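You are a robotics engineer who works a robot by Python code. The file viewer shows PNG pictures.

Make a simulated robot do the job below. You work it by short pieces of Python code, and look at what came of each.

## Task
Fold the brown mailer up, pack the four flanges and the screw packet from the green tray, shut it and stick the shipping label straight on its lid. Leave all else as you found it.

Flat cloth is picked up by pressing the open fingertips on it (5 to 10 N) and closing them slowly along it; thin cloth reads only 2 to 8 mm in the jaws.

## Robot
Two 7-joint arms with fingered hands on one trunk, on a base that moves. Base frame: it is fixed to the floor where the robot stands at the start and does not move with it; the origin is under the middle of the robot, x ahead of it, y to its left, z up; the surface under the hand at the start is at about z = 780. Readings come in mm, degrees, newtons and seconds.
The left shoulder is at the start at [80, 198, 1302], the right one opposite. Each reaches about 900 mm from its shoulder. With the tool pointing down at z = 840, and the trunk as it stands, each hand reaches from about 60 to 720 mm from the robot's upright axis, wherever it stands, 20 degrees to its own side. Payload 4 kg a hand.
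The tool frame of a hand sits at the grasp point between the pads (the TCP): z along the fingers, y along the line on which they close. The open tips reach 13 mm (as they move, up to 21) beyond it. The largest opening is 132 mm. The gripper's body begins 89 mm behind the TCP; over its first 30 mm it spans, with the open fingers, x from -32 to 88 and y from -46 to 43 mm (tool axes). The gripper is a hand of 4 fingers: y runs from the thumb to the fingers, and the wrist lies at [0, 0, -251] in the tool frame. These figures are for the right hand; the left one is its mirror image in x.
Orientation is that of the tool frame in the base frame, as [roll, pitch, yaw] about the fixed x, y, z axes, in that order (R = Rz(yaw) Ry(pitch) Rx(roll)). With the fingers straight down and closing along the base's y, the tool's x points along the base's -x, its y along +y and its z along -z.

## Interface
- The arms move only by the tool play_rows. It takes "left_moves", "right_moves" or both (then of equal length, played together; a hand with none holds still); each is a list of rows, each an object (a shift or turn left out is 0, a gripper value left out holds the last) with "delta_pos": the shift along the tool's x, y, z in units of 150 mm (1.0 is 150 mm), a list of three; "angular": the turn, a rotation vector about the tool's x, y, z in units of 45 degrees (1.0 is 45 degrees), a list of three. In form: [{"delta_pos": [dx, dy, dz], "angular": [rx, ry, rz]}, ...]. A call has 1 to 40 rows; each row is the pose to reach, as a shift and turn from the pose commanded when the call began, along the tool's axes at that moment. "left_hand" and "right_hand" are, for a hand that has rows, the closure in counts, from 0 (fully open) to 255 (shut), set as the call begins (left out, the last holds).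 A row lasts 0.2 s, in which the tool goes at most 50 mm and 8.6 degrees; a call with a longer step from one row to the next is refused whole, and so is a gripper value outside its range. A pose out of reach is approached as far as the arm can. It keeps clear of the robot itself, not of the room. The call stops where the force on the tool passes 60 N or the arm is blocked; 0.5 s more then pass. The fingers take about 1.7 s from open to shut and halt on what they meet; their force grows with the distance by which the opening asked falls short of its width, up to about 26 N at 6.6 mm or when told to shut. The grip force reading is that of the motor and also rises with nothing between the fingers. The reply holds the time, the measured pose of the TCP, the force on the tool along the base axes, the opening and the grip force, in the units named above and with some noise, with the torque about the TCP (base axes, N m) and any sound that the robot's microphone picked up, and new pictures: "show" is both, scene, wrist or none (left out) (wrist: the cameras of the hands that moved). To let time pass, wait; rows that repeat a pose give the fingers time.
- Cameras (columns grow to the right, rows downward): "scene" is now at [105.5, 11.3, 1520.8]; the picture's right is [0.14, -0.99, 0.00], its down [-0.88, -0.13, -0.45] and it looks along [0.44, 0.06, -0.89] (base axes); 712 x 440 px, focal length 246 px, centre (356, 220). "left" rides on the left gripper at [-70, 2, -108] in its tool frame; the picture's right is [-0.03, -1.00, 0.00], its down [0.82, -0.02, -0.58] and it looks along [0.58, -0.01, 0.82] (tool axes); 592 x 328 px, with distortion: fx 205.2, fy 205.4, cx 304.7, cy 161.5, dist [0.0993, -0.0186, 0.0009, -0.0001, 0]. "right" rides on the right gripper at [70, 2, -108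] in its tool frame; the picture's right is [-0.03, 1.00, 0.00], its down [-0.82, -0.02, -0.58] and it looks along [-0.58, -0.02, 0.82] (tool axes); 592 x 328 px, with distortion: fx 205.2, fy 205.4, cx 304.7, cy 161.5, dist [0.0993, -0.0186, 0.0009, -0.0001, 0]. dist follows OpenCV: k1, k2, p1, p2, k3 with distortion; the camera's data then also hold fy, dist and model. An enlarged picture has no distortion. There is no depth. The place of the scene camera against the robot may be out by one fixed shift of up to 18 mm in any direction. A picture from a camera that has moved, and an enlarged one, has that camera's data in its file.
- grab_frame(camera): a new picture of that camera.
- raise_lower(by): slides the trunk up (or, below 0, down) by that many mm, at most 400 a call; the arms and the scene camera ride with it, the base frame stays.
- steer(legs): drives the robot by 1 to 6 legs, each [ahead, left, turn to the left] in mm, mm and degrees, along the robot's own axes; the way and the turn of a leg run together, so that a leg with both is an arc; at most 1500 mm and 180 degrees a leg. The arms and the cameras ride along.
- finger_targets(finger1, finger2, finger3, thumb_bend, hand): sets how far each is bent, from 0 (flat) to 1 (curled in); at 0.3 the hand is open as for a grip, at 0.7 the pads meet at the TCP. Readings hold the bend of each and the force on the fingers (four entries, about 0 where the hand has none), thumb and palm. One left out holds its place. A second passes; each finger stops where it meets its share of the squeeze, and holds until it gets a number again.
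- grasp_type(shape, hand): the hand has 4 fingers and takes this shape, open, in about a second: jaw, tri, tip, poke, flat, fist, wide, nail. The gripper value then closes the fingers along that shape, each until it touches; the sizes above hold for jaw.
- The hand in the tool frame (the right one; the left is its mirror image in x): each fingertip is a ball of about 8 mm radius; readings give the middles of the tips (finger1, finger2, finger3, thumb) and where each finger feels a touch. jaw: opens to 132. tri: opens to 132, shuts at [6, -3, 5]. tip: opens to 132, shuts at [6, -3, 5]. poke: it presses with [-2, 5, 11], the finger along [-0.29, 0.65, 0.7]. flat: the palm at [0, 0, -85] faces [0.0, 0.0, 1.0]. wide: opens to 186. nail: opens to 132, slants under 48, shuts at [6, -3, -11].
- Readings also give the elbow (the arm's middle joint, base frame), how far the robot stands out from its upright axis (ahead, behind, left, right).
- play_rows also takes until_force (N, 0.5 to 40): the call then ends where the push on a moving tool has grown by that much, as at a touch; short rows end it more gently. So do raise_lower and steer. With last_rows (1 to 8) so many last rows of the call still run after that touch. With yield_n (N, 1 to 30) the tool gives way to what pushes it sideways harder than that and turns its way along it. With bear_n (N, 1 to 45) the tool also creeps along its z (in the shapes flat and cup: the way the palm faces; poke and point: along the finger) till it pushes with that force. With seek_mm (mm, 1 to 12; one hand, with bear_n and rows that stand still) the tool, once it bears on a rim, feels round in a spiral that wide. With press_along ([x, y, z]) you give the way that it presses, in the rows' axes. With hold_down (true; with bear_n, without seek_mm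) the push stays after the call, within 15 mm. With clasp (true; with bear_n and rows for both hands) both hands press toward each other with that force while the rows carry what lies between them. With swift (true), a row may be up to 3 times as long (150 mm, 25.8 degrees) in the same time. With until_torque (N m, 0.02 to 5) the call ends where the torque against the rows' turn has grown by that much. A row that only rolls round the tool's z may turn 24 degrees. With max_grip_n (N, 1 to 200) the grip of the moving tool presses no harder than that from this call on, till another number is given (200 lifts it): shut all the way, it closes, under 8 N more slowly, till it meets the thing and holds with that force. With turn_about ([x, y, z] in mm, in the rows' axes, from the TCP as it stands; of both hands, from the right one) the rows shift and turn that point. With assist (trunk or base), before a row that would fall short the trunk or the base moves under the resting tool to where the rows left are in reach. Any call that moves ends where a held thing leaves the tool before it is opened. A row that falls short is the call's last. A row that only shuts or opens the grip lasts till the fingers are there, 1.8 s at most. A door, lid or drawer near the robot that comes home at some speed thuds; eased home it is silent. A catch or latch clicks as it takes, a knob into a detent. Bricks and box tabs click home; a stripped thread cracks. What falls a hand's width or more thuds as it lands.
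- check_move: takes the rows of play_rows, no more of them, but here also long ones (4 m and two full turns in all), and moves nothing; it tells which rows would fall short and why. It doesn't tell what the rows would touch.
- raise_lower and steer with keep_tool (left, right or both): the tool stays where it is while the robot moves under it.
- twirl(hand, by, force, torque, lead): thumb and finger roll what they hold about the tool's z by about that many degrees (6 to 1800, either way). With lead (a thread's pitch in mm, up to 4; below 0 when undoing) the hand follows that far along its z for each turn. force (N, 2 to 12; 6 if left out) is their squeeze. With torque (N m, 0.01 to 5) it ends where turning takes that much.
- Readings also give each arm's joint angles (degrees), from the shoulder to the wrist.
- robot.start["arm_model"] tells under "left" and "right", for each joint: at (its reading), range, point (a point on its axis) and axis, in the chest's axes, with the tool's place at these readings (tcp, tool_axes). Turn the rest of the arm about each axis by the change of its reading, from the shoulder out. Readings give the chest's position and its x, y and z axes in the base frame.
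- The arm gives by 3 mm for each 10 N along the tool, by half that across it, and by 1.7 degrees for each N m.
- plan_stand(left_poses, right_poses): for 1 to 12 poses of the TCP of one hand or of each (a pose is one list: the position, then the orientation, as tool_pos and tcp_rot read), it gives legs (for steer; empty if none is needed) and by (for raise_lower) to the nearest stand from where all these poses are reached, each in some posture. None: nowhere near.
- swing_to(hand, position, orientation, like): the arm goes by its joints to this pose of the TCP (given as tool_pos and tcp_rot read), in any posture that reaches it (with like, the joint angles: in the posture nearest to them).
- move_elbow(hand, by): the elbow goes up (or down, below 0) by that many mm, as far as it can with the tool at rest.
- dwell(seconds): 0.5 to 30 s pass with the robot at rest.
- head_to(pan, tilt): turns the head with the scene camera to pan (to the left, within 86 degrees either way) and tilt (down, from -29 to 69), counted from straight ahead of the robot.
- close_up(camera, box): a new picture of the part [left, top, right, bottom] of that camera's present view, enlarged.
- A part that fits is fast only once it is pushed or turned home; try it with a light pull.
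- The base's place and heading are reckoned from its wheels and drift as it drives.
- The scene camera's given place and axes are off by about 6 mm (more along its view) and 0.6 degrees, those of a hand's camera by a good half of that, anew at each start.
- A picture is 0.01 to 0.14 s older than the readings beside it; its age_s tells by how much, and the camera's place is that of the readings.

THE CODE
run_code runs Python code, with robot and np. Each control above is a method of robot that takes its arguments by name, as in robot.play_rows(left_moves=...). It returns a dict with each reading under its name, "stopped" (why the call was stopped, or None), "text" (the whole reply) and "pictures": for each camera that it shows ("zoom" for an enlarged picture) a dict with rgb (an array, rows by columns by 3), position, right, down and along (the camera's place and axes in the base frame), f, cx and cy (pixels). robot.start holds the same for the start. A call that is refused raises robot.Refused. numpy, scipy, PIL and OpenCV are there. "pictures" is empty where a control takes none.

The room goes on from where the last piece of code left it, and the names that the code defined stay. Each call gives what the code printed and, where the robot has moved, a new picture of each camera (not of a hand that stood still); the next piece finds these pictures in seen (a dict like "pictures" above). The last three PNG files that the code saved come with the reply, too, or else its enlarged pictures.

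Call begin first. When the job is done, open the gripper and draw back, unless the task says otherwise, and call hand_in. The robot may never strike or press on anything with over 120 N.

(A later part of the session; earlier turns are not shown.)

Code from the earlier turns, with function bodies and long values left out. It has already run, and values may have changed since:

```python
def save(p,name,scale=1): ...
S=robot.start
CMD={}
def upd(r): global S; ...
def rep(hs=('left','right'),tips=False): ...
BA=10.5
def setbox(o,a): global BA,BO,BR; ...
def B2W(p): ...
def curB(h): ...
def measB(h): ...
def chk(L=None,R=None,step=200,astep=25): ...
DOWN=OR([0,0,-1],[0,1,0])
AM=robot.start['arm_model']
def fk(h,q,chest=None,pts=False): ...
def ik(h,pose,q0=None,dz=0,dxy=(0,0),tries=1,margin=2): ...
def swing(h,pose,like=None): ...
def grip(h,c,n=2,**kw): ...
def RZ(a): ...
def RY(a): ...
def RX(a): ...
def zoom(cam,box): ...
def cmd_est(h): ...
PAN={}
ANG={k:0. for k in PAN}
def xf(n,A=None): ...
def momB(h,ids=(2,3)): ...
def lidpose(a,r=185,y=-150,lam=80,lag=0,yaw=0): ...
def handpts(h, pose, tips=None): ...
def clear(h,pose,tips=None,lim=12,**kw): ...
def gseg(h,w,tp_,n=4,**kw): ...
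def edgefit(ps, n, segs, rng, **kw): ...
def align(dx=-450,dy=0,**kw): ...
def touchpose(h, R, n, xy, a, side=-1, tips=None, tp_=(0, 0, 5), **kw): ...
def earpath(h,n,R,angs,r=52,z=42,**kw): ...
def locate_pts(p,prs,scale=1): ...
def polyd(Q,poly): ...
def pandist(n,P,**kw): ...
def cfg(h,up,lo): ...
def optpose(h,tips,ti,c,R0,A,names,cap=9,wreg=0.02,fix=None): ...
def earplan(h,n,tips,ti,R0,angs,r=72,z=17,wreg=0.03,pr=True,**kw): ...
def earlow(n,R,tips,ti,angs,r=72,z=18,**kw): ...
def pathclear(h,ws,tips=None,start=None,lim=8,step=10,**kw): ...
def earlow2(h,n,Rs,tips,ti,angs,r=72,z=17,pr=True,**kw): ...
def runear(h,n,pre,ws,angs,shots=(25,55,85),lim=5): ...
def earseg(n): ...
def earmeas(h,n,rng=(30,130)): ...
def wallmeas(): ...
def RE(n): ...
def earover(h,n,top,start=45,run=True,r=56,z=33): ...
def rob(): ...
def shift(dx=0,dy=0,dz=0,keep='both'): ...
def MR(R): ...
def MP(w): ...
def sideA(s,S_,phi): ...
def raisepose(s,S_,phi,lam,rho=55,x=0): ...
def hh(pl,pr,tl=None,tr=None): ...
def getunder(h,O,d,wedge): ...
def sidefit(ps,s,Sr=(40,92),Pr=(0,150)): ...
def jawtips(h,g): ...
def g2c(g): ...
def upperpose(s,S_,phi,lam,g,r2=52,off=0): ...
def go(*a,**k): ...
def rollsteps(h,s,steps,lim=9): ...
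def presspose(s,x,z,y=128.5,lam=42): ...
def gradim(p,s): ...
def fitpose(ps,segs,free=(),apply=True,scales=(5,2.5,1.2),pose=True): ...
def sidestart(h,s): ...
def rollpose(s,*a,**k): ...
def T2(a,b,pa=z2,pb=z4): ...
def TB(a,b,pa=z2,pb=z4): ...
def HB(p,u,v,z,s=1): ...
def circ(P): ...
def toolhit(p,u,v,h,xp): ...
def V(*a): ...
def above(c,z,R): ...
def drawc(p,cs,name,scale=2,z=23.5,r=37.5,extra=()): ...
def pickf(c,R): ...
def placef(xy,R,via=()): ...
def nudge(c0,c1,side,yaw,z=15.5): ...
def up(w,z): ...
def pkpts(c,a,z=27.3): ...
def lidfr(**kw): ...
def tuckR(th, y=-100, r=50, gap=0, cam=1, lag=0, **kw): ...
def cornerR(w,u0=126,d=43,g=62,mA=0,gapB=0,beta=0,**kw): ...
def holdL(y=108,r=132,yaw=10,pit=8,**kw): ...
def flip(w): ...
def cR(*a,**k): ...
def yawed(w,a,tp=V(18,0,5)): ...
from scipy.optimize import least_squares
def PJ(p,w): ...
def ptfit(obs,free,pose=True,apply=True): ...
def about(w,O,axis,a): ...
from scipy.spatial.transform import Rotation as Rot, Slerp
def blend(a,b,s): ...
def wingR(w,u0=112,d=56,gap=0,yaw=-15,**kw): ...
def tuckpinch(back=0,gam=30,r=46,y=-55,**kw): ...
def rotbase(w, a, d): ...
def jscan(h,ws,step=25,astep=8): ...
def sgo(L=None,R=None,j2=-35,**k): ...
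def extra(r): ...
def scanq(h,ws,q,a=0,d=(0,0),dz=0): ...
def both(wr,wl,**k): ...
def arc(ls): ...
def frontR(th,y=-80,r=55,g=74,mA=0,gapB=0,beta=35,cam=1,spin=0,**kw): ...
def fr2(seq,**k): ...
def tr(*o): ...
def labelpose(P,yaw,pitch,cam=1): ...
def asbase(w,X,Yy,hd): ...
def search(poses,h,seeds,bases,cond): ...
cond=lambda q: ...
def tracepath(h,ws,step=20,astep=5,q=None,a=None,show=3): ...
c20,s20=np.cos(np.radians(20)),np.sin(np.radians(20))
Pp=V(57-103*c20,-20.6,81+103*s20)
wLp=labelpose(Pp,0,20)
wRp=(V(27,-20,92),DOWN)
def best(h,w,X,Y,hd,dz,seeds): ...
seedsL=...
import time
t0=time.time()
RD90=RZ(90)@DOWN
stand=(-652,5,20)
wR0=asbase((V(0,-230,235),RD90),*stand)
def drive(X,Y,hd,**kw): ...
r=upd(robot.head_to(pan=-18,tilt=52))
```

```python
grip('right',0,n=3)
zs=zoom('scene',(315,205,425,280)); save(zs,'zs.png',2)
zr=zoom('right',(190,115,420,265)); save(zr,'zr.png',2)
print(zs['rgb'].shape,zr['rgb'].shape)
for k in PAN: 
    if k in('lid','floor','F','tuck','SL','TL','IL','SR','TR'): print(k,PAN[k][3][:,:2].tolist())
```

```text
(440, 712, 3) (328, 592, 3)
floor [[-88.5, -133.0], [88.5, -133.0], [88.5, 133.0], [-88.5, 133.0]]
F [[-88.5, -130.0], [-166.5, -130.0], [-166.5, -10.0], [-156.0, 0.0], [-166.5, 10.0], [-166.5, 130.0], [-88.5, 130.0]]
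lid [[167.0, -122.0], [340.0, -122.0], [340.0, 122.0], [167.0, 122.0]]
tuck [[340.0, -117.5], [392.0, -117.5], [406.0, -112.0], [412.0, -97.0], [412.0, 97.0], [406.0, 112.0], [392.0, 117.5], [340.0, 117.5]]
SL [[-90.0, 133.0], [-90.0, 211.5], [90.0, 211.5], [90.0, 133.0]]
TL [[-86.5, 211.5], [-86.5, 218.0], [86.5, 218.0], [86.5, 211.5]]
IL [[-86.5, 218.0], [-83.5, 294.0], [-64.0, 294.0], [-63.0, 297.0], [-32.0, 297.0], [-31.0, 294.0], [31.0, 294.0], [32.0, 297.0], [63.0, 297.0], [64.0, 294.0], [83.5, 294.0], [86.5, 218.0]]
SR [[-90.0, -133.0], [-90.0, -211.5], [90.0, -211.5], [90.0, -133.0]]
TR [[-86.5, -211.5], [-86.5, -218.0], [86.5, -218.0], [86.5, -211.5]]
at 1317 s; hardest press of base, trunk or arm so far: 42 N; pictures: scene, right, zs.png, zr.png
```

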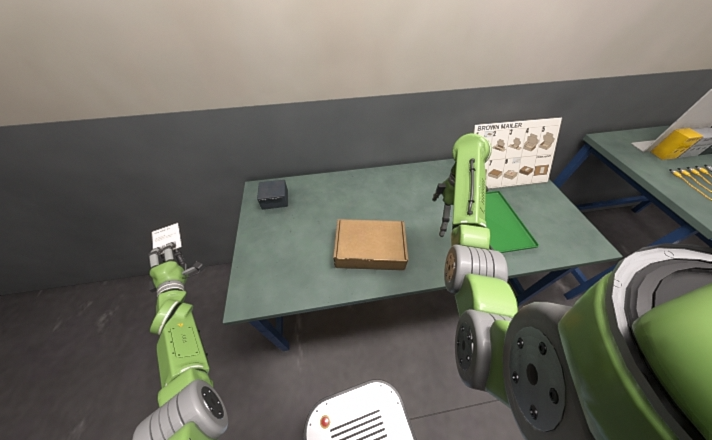

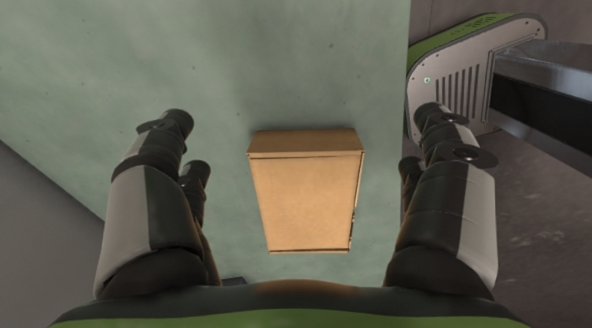

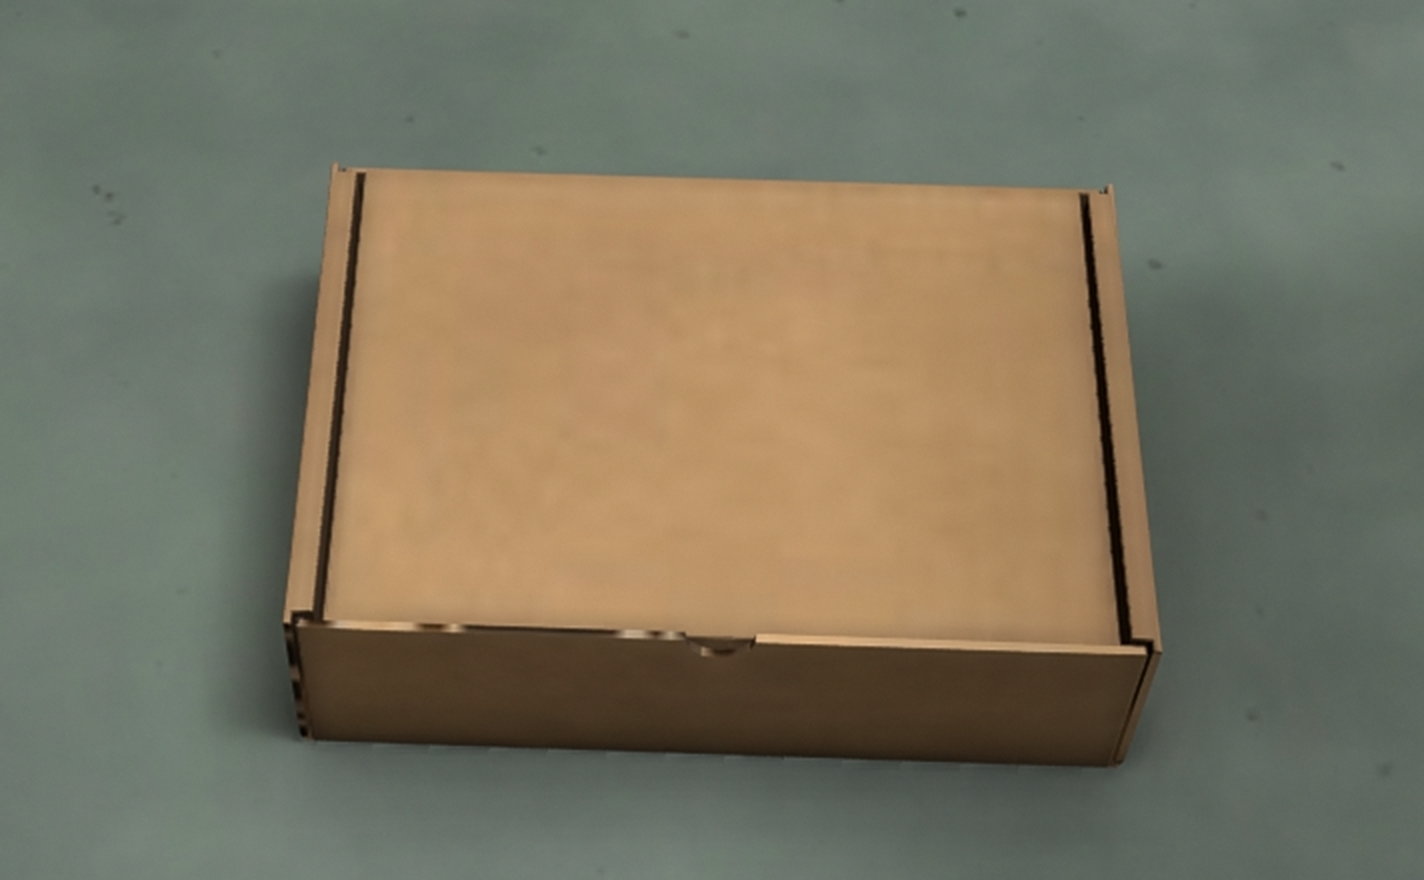

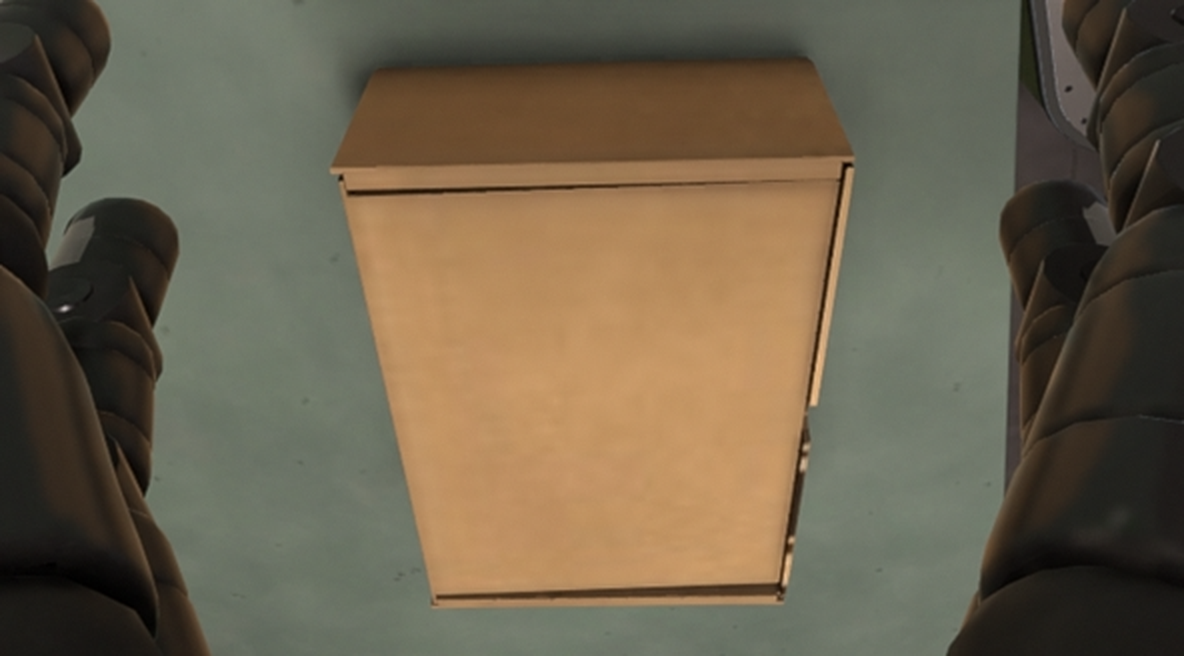

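```python
def fit3(obs,show=True,dzfree=False):
    # obs: (pic,scale,uv,boxpoint)
    def f(x):
        out=[]
        for p,s,uv,q in obs:
            w=B2W(RZ(x[2])@np.array(q,float)+V(x[0],x[1],x[3] if dzfree else 0)); e=(PJ(p,w)+0.5)*s-0.5-np.array(uv)
            out+=list(e/s/p['f']*np.linalg.norm(w-np.array(p['position'])))
        return np.r_[out,1e-4*x]
    r=least_squares(f,np.zeros(4))
    if show: print(r.x.round(2),'res',r.fun[:-4].round(1))
    return r.x
oS=[(zs,2,(334,165),(90,134.5,80)),(zs,2,(1112,186),(90,-134.5,80)),(zs,2,(284,624),(-90,134.5,80)),(zs,2,(1161,653),(-90,-134.5,80)),(zs,2,(300,739),(-90,134,1)),(zs,2,(1122,766),(-90,-134,1))]
oR=[(zr,2,(331,169),(90,-134.5,80)),(zr,2,(854,157),(-90,-134.5,80)),(zr,2,(432,605),(90,134.5,80)),(zr,2,(783,603),(-90,134.5,80)),(zr,2,(375,69),(90,-134,1)),(zr,2,(808,58),(-90,-134,1))]
fit3(oS); fit3(oR); x=fit3(oS+oR); fit3(oS+oR,dzfree=True)
zc=zoom('scene',(470,115,565,192)); save(zc,'zc.png',2)
```

```text
[ 2.  -0.5 -0.3  0. ] res [-0.6 -0.5  0.5 -0.3 -0.4 -0.4  0.1 -0.6  0.9  0.8 -0.5  0.9]
[ 1.4 -0.2  0.1  0. ] res [ 0.3  0.  -0.5 -0.2  0.   1.7 -0.5 -0.2  0.5 -0.5  0.1 -0.6]
[ 1.7 -0.3 -0.1  0. ] res [-1.1 -0.   0.1 -0.4 -0.4  0.2  0.2 -0.7  0.9  1.4 -0.4  0.8  0.3 -0.4 -0.4 -0.1 -0.7  1.4 -1.2 -0.1  0.6 -0.9  0.2 -0.5]
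[ 1.7 -0.4 -0.1  0.1] res [-1.1 -0.1  0.1 -0.4 -0.4  0.2  0.3 -0.8  0.9  1.4 -0.3  0.7  0.3 -0.3 -0.3 -0.1 -0.7  1.5 -1.1 -0.   0.6 -0.8  0.3 -0.5]
at 1317 s; hardest press of base, trunk or arm so far: 42 N; pictures: zc.png
```

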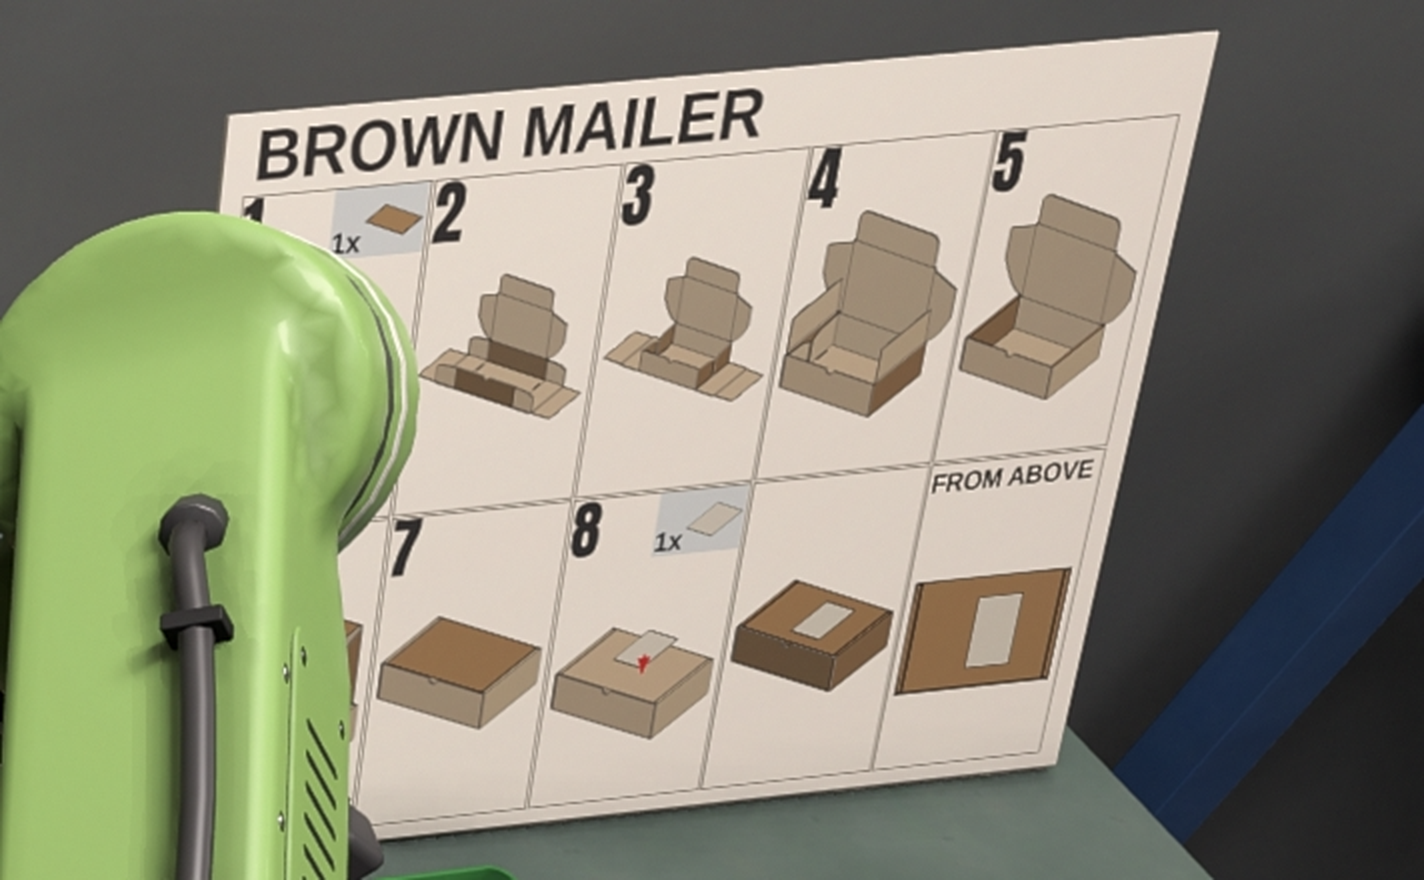

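```python
setbox(B2W(V(x[0],x[1],0)),BA+x[2]); ANG['F']=90
wH=labelpose(Pp+V(0,20,120),0,15)
e,qH=ik('left',wH,q0=[-54,11,7,69,-49,-43,78]); print(e,qH.round())
q0=np.array(S['left_joint angles'],float)
ch=np.array(S['chest position'])
for t in np.linspace(0,1,9):
    p,R=fk('left',q0+(qH-q0)*t,ch); print(round(t,2),p.round(),R[:,2].round(2),R[:,1].round(2))
```

```text
5.103660252469074e-05 [-51.   9.   9.  74. -50. -41.  75.]
0.0 [-149.  639.  205.] [ 0.8  0.5 -0.1] [0.1 0.1 1. ]
0.12 [-91. 570. 200.] [ 0.9  0.5 -0.1] [0.1 0.1 1. ]
0.25 [-45. 493. 199.] [ 0.9  0.4 -0.2] [0.2 0.1 1. ]
0.38 [-13. 411. 199.] [ 0.9  0.3 -0.2] [0.2 0.1 1. ]
0.5 [  7. 327. 202.] [ 0.9  0.2 -0.2] [0.2 0.1 1. ]
0.62 [ 13. 241. 208.] [ 0.9  0.2 -0.3] [0.2 0.  1. ]
0.75 [  6. 156. 216.] [ 1.   0.1 -0.3] [0.3 0.  1. ]
0.88 [-13.  75. 226.] [ 1.   0.1 -0.3] [0.3 0.  1. ]
1.0 [-45.  -1. 238.] [ 1.   0.  -0.3] [0.3 0.  1. ]
at 1317 s; hardest press of base, trunk or arm so far: 42 N; pictures: none, as the robot has not moved
```

```python
r=swing('left',wH,like=qH)
print(r['text'][:300])
zs=zoom('scene',(310,160,440,280)); save(zs,'zs.png',2)
```

```text
Traceback (most recent call last):
  File "code211", line 1, in <module>
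    r=swing('left',wH,like=qH)
  File "code12", line 6, in swing
    r=upd(robot.swing_to(**a)); e=extra(r)
          ~~~~~~~~~~~~~~^^^^^
Refused: it found no way there; nothing moved
at 1317 s; hardest press of base, trunk or arm so far: 42 N; pictures: scene
```

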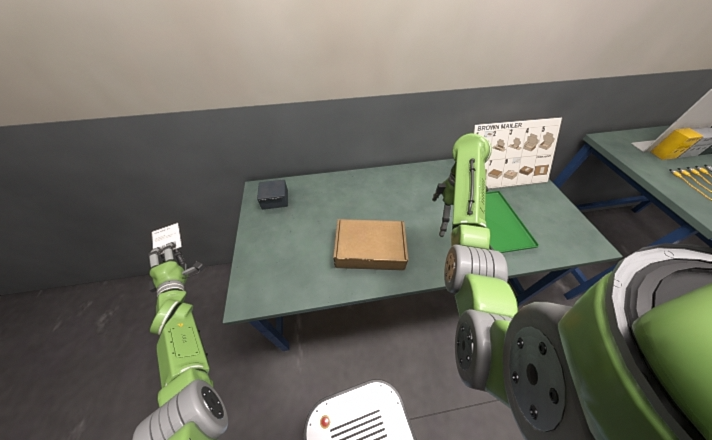

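```python
for k in ('point','axis','at'): print(k,np.round(AM['left'][k],2).tolist())
ws=[fk('left',q0+(qH-q0)*t,ch) for t in np.linspace(0.125,1,8)]
print(chk(L=ws))
print(chk(L=[wH]))
```

```text
point [[77.4, 196.8, 100.4], [77.6, 196.8, 0.4], [105.9, 227.7, -162.2], [221.2, 354.2, -147.9], [291.3, 431.2, -146.0], [421.4, 574.1, -70.7], [421.6, 574.2, -140.7]]
axis [[-0.0, -0.0, 1.0], [0.74, -0.67, 0.0], [0.74, -0.67, 0.0], [0.74, -0.67, 0.0], [-0.63, -0.69, -0.36], [-0.15, -0.85, 0.5], [-0.0, -0.0, 1.0]]
at [47.67, 14.35, 68.23, 28.62, 57.46, -144.56, 99.77]
every row is in reach
left fingertips at the last pose, as now bent (base frame): [[336.0, 44.0, 1022.0], [336.0, 80.0, 1024.0], [333.0, 80.0, 1013.0], [334.0, 43.0, 1012.0]]
{'stopped': None, 'text': 'every row is in reach\nleft fingertips at the last pose, as now bent (base frame): [[336.0, 44.0, 1022.0], [336.0, 80.0, 1024.0], [333.0, 80.0, 1013.0], [334.0, 43.0, 1012.0]]', 'every row is in reach': '', 'left fingertips at the last pose, as now bent (base frame)': [[336.0, 44.0, 1022.0], [336.0, 80.0, 1024.0], [333.0, 80.0, 1013.0], [334.0, 43.0, 1012.0]], 'pictures': {}}
every row is in reach
left fingertips at the last pose, as now bent (base frame): [[336.0, 44.0, 1022.0], [336.0, 80.0, 1024.0], [333.0, 80.0, 1013.0], [334.0, 43.0, 1012.0]]
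{'stopped': None, 'text': 'every row is in reach\nleft fingertips at the last pose, as now bent (base frame): [[336.0, 44.0, 1022.0], [336.0, 80.0, 1024.0], [333.0, 80.0, 1013.0], [334.0, 43.0, 1012.0]]', 'every row is in reach': '', 'left fingertips at the last pose, as now bent (base frame)': [[336.0, 44.0, 1022.0], [336.0, 80.0, 1024.0], [333.0, 80.0, 1013.0], [334.0, 43.0, 1012.0]], 'pictures': {}}
at 1317 s; hardest press of base, trunk or arm so far: 42 N; pictures: scene
```

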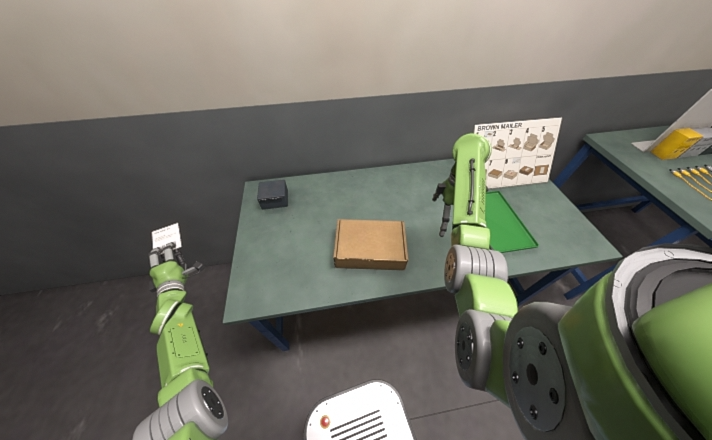

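```python
for i in range(4):
    r=sgo(L=[ws[i]],step=25,astep=4,quiet=True)
    print(i,np.round(S['left_joint angles']).tolist(),curB('left')[0].round(),S['left_finger forces'],r['text'].count('leant'))
```

```text
0 [16.0, -2.0, 40.0, 35.0, -46.0, 13.0, 37.0] [-91. 570. 200.] [9.2, 10.5, 10.5, 0.0, 9.0, 0.1] 0
1 [6.0, -2.0, 38.0, 39.0, -39.0, 6.0, 35.0] [-45. 493. 199.] [9.2, 10.4, 10.6, 0.0, 8.9, 0.0] 0
2 [-3.0, 2.0, 28.0, 50.0, -33.0, -4.0, 34.0] [-13. 411. 199.] [9.0, 10.3, 10.6, 0.1, 8.9, 0.0] 0
3 [-13.0, 6.0, 16.0, 62.0, -40.0, -12.0, 46.0] [  7. 327. 202.] [9.1, 10.4, 10.6, 0.0, 8.9, 0.0] 0
at 1324 s; hardest press of base, trunk or arm so far: 42 N; pictures: scene, left
```

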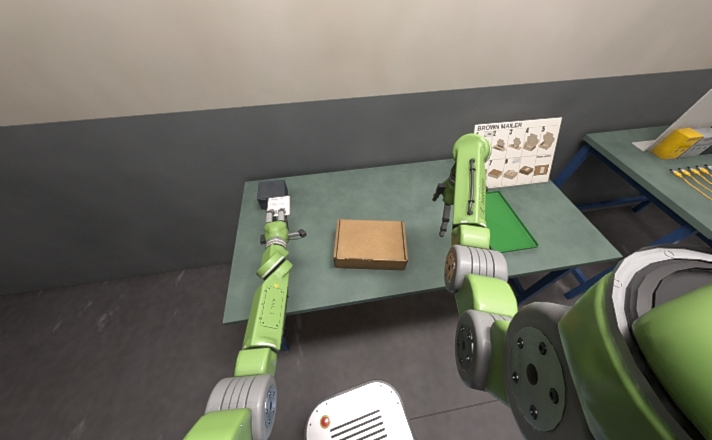

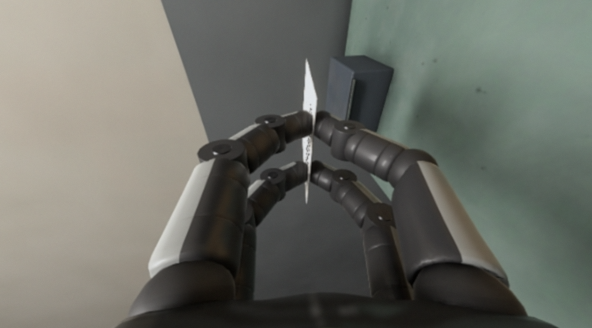

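```python
for i in range(4,8):
    r=sgo(L=[ws[i]],step=25,astep=4,quiet=True)
    print(i,np.round(S['left_joint angles']).tolist(),curB('left')[0].round(),S['left_finger forces'],r['text'].count('leant'))
rep(tips=True); print(rob())
```

```text
4 [-23.0, 7.0, 13.0, 66.0, -44.0, -20.0, 56.0] [ 13. 241. 208.] [9.2, 10.6, 10.6, 0.0, 9.0, 0.0] 0
5 [-32.0, 7.0, 13.0, 68.0, -47.0, -27.0, 63.0] [  6. 156. 216.] [9.2, 10.4, 10.6, 0.0, 8.9, 0.0] 0
  (resync left 4.0 0.4 )
6 [-42.0, 7.0, 13.0, 71.0, -48.0, -34.0, 69.0] [-17.  76. 224.] [9.1, 10.4, 10.6, 0.0, 8.8, 0.0] 0
7 [-51.0, 6.0, 13.0, 72.0, -50.0, -41.0, 75.0] [-45.  -1. 238.] [9.0, 10.5, 10.6, 0.0, 8.9, 0.1] 0
left: box [-43.8, 1.1, 240.4] F [-0.9, 0.3, 0.4] z [0.97, -0.0, -0.26] y [0.26, 0.0, 0.97] w 0.1 ff [9.0, 10.5, 10.6, 0.0, 8.9, 0.1]
   tips [[-38.7, -17.1, 243.8], [-37.0, 19.4, 245.9], [-40.4, 19.0, 235.6], [-41.7, -17.5, 234.4]] J [-51.1, 6.5, 13.2, 72.4, -49.8, -40.7, 74.7] elb [-550.6, 159.8, 328.8]
right: box [-1.2, -233.8, 234.4] F [-0.5, 0.2, 0.2] z [-0.0, 0.0, -1.0] y [-1.0, 0.01, 0.0] w 131.7 ff [0.0, 0.0, 0.0, 0.0, 0.0, 0.0]
   tips [[-76.2, -250.5, 229.4], [-75.3, -215.0, 228.7], [73.1, -216.1, 229.9], [73.2, -252.4, 228.5]] J [28.8, 18.8, 36.9, 54.3, 55.3, -141.8, -133.1] elb [-299.6, -185.6, 420.9]
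([-652.2, 3.8], np.float64(19.7), 1422)
at 1329 s; hardest press of base, trunk or arm so far: 42 N; pictures: scene, left
```

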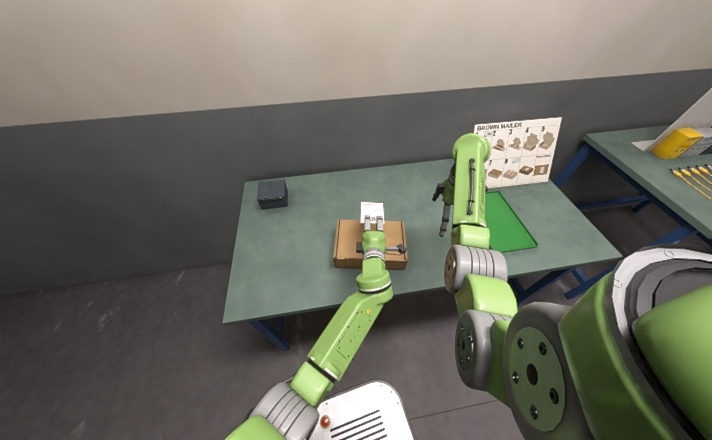

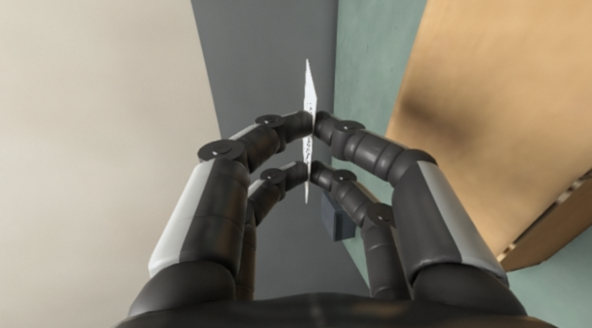

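```python
r=upd(robot.raise_lower(by=-60)); print(r['stopped'],extra(r))
for h in CMD: CMD[h]=cmd_est(h)
sgo(L=[labelpose(Pp+V(0,0,28),0,20)],step=12,astep=3,hold=2)
sgo(R=[(V(15,-185,200),RD90)],hold=2)
rep(tips=True)
zs=zoom('scene',(325,195,425,275)); save(zs,'zs.png',2)
zr=zoom('right',(190,95,420,245)); save(zr,'zr.png',2)
```

```text
None 
left: box [-44.2, -21.1, 145.8] F [0.0, 0.4, 0.8] z [0.94, -0.0, -0.34] y [0.34, -0.0, 0.94] w 0.1 ff [9.1, 10.4, 10.6, 0.0, 8.8, 0.1]
right: box [13.9, -185.6, 198.5] F [-0.2, 0.1, 0.0] z [0.0, 0.0, -1.0] y [-1.0, -0.0, -0.0] w 131.7 ff [0.0, 0.0, 0.1, 0.1, 0.0, 0.1]
left: box [-44.4, -21.1, 145.8] F [0.6, -0.0, 0.2] z [0.94, 0.0, -0.34] y [0.34, -0.0, 0.94] w 0.1 ff [9.7, 10.4, 10.7, 0.0, 9.5, 0.0]
   tips [[-38.9, -39.1, 148.4], [-38.6, -2.5, 151.1], [-41.5, -3.1, 140.9], [-42.8, -39.6, 139.5]] J [-53.3, 10.9, 11.6, 65.8, -47.6, -43.4, 76.5] elb [-536.2, 146.6, 275.7]
right: box [13.9, -185.6, 198.5] F [-0.2, 0.1, 0.0] z [0.0, 0.0, -1.0] y [-1.0, -0.0, -0.0] w 131.7 ff [0.0, 0.0, 0.1, 0.1, 0.0, 0.1]
   tips [[-60.9, -203.1, 193.5], [-60.4, -167.6, 192.8], [88.0, -167.1, 194.0], [88.5, -203.4, 192.6]] J [23.1, 21.3, 39.1, 50.6, 57.1, -144.1, -126.2] elb [-284.6, -163.7, 377.1]
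at 1333 s; hardest press of base, trunk or arm so far: 42 N; pictures: scene, right, left, zs.png, zr.png
```

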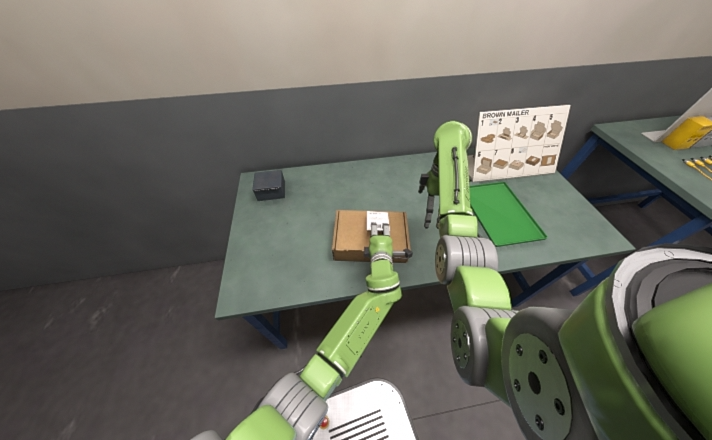

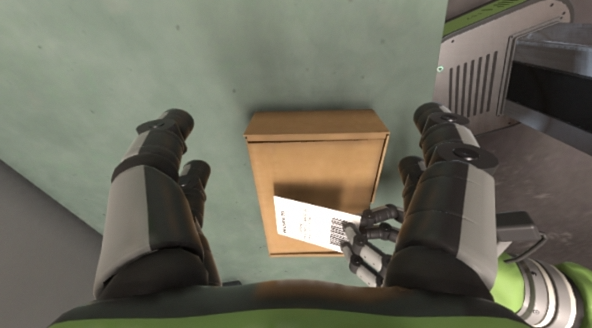

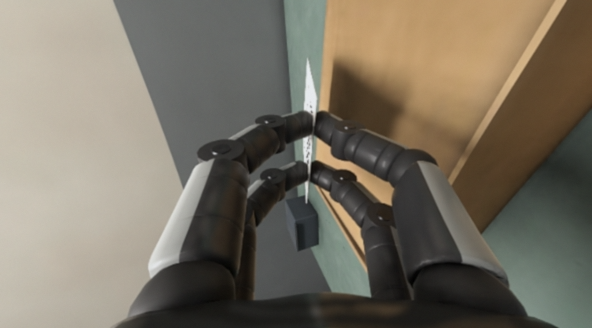

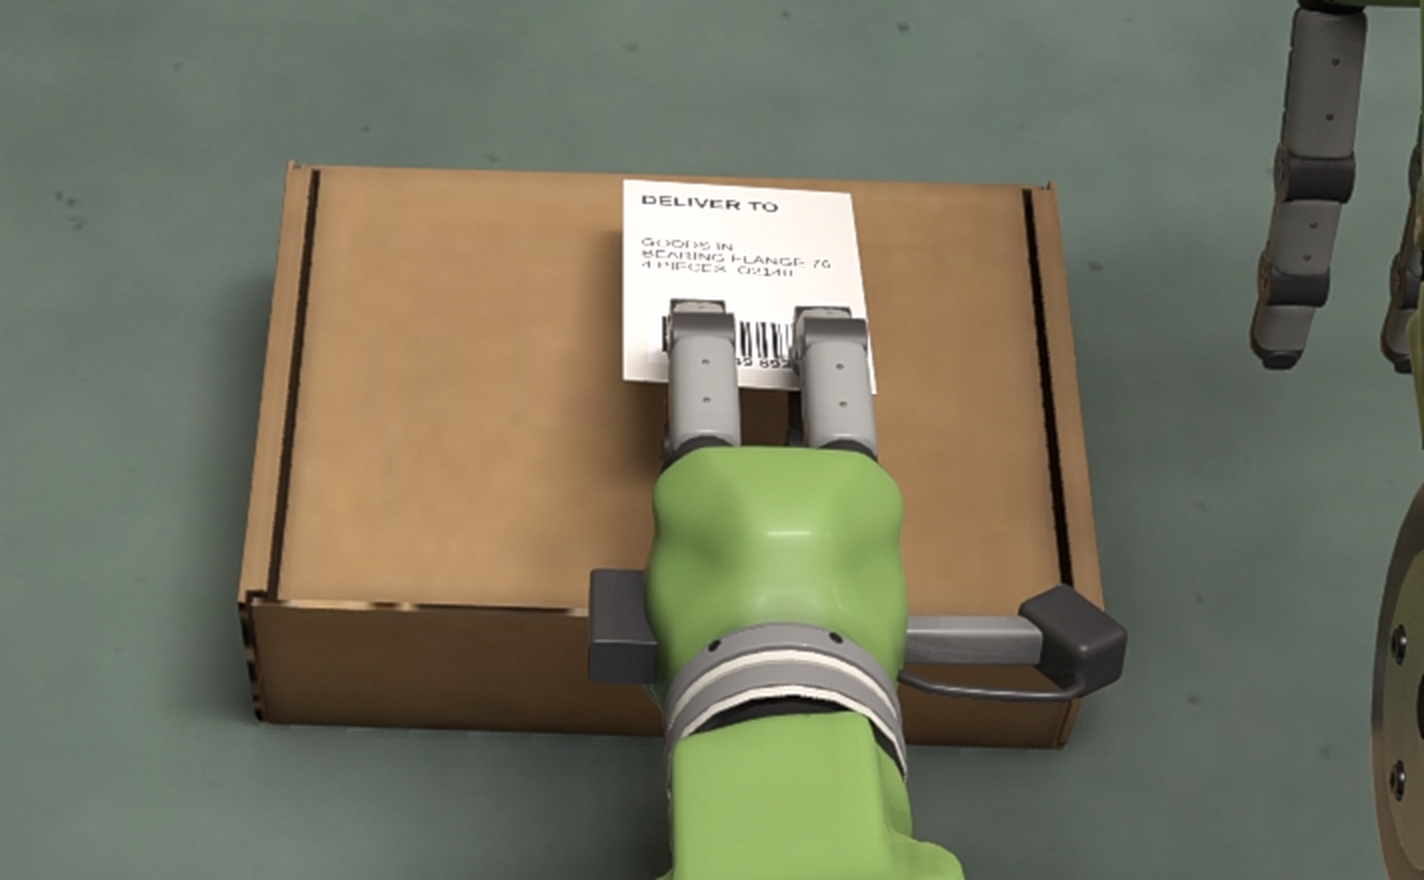

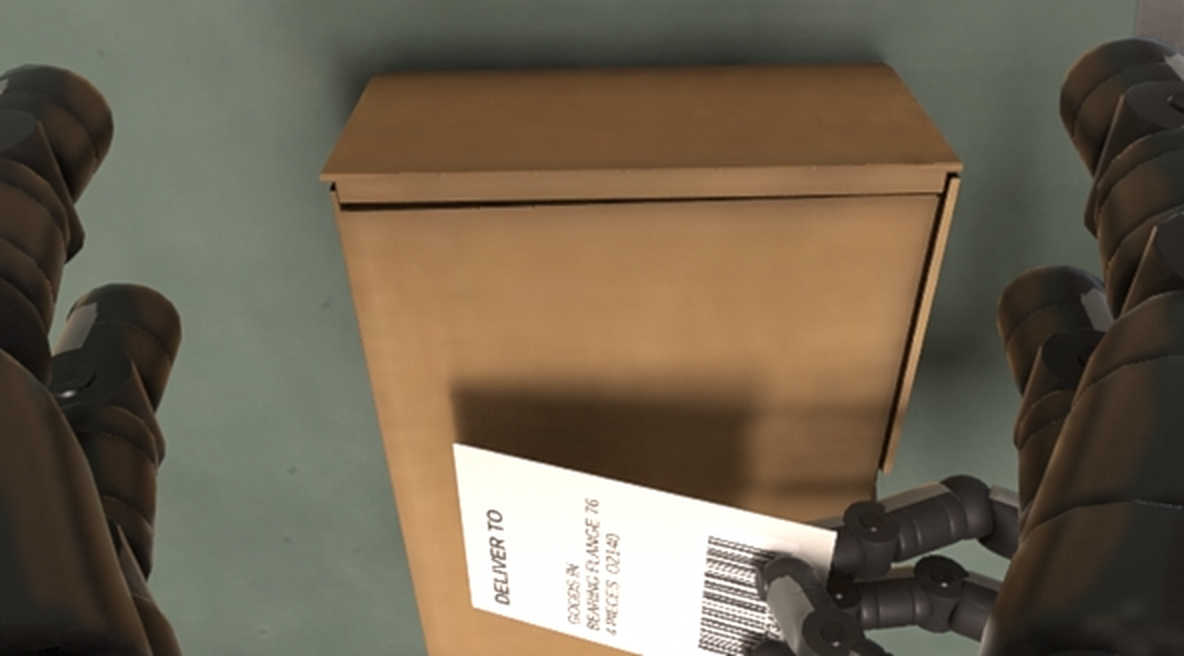

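```python
def regcam(p,obs,s=2):
    # small camera correction so that known box points match
    def mk(x):
        q=dict(p); C=np.stack([p['right'],p['down'],p['along']],1)
        q['position']=np.array(p['position'])+C@x[:3]
        C2=C@Rot.from_rotvec(np.radians(x[3:6])).as_matrix(); q['right'],q['down'],q['along']=C2.T; return q
    def f(x):
        q=mk(x); out=[]
        for uv,P in obs:
            w=B2W(np.array(P,float)); out+=list(((PJ(q,w)+0.5)*s-0.5-np.array(uv))/s/p['f']*np.linalg.norm(w-np.array(p['position'])))
        return np.r_[np.array(out)/0.5,x[:3]/2.0,x[3:]/0.3]
    r=least_squares(f,np.zeros(6)); print('reg',r.x.round(2),'res',(r.fun[:-6]*0.5).round(1)); return mk(r.x)
LC={'fl':(57,38),'fr':(57,-38),'nl':(-57,38),'nr':(-57,-38)}
def labR(x): return RZ(x[3])@RY(x[4])@RX(x[5])
def labfit(obs,x0=(0,-20,120,0,17,0),fix=None):
    def f(x):
        out=[]
        for p,s,uv,k in obs:
            w=B2W(labR(x)@V(LC[k][0]*x[6],LC[k][1]*x[7],0)+x[:3]); out+=list(((PJ(p,w)+0.5)*s-0.5-np.array(uv))/s/p['f']*np.linalg.norm(w-np.array(p['position'])))
        pr=[(x[6]-1)*50,(x[7]-1)*50]
        if fix: pr+=[(x[i]-v)*5 for i,v in fix.items()]
        return np.r_[out,pr]
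    r=least_squares(f,np.r_[x0,1,1].astype(float)); x=r.x
    print('label c',x[:3].round(1),'yaw/pitch/roll',x[3:6].round(2),'scale',x[6:].round(3),'res',r.fun[:2*len(obs)].round(1))
    for k in LC: print('  ',k,(labR(x)@V(LC[k][0]*x[6],LC[k][1]*x[7],0)+x[:3]).round(1))
    return x
zs2=regcam(zs,[((291,162),(90,134.5,80)),((1053,183),(90,-134.5,80)),((239,602),(-90,134.5,80)),((257,721),(-90,134,1)),((1066,749),(-90,-134,1))])
zr2=regcam(zr,[((321,176),(90,-134.5,80)),((962,164),(-90,-134.5,80)),((373,76),(90,-134,1)),((887,64),(-90,-134,1))])
ob=lambda a,b:[(a,2,(623.5,180),'fl'),(a,2,(850,194),'fr'),(a,2,(623,379),'nl'),(a,2,(876,393),'nr'),(b,2,(455,444),'fr'),(b,2,(472,606),'fl'),(b,2,(836,532),'nr')]
xl=labfit(ob(zs2,zr2)); labfit(ob(zs,zr));
print(curB('left')[0], measB('left')[0])
```

```text
reg [-0.4  0.6 -2.4  0.  -0.  -0.2] res [-0.7 -0.3  0.8 -0.5 -0.1 -0.4  0.8  0.9 -0.9  0.3]
reg [0.4 0.5 2.5 0.2 0.1 0.1] res [-0.2  0.6 -0.   0.3  0.7 -0.6 -0.4 -0.2]
label c [  4.  -20.9 128.5] yaw/pitch/roll [-0.1 18.6  2. ] scale [1. 1.] res [ 0.2  0.4  0.2  0.2 -0.  -0.1 -0.1  0.2 -0.7 -0.1  0.2  0.4 -0.   0.2]
   fl [ 58.3  16.9 111.7]
   fr [ 57.3 -58.9 109.1]
   nl [-49.3  17.2 147.8]
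   nr [-50.4 -58.7 145.2]
label c [  3.9 -21.1 129.7] yaw/pitch/roll [-0.1 18.3  2.3] scale [1. 1.] res [-0.2 -0.7 -0.3 -0.9 -0.2 -0.4 -0.2 -0.1  0.2 -0.5  0.9 -0.5  0.4 -0.4]
   fl [ 58.5  16.5 113.2]
   fr [ 57.4 -59.  110.4]
   nl [-49.5  16.8 149. ]
   nr [-50.6 -58.8 146.2]
[-44.5 -20.6 145.9] [-44.4 -21.1 145.8]
at 1333 s; hardest press of base, trunk or arm so far: 42 N; pictures: none, as the robot has not moved
```

```python
def handfor(xl,hand,far,pitch,yaw=0,roll=0):
    Rl=labR(xl); Rd=labR([0,0,0,yaw,pitch,roll]); cd=np.array(far,float)-Rd@V(57,0,0)
    Q=Rd@Rl.T; return (cd+Q@(hand[0]-xl[:3]),Q@hand[1])
H0=curB('left'); xl0=xl.copy()
w1=handfor(xl0,H0,(57.3,-20.6,85),19.5)
P,rr=handpts('left',handfor(xl0,H0,(57.3,-20.6,80.5),19.5),None)
m=(P[:,0]>-91-rr)&(abs(P[:,1])<136)
print(w1[0],w1[1].round(3))
sgo(L=[w1],step=6,astep=2,hold=2)
zs=zoom('scene',(325,195,425,275)); save(zs,'zs.png',2)
zr=zoom('right',(190,100,450,265)); save(zr,'zr.png',2)
zl=zoom('left',(250,40,500,230)); save(zl,'zl.png',2)
```

```text
[-44.6 -20.4 122.3] [[-0.   0.4  0.9]
 [ 1.   0.   0. ]
 [-0.   0.9 -0.4]]
left: box [-44.8, -20.1, 121.9] F [0.1, -0.5, -0.4] z [0.93, 0.0, -0.36] y [0.36, 0.04, 0.93] w 0.1 ff [9.4, 11.0, 11.2, 0.0, 9.0, 0.1]
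at 1335 s; hardest press of base, trunk or arm so far: 42 N; pictures: scene, left, zs.png, zr.png, zl.png
```

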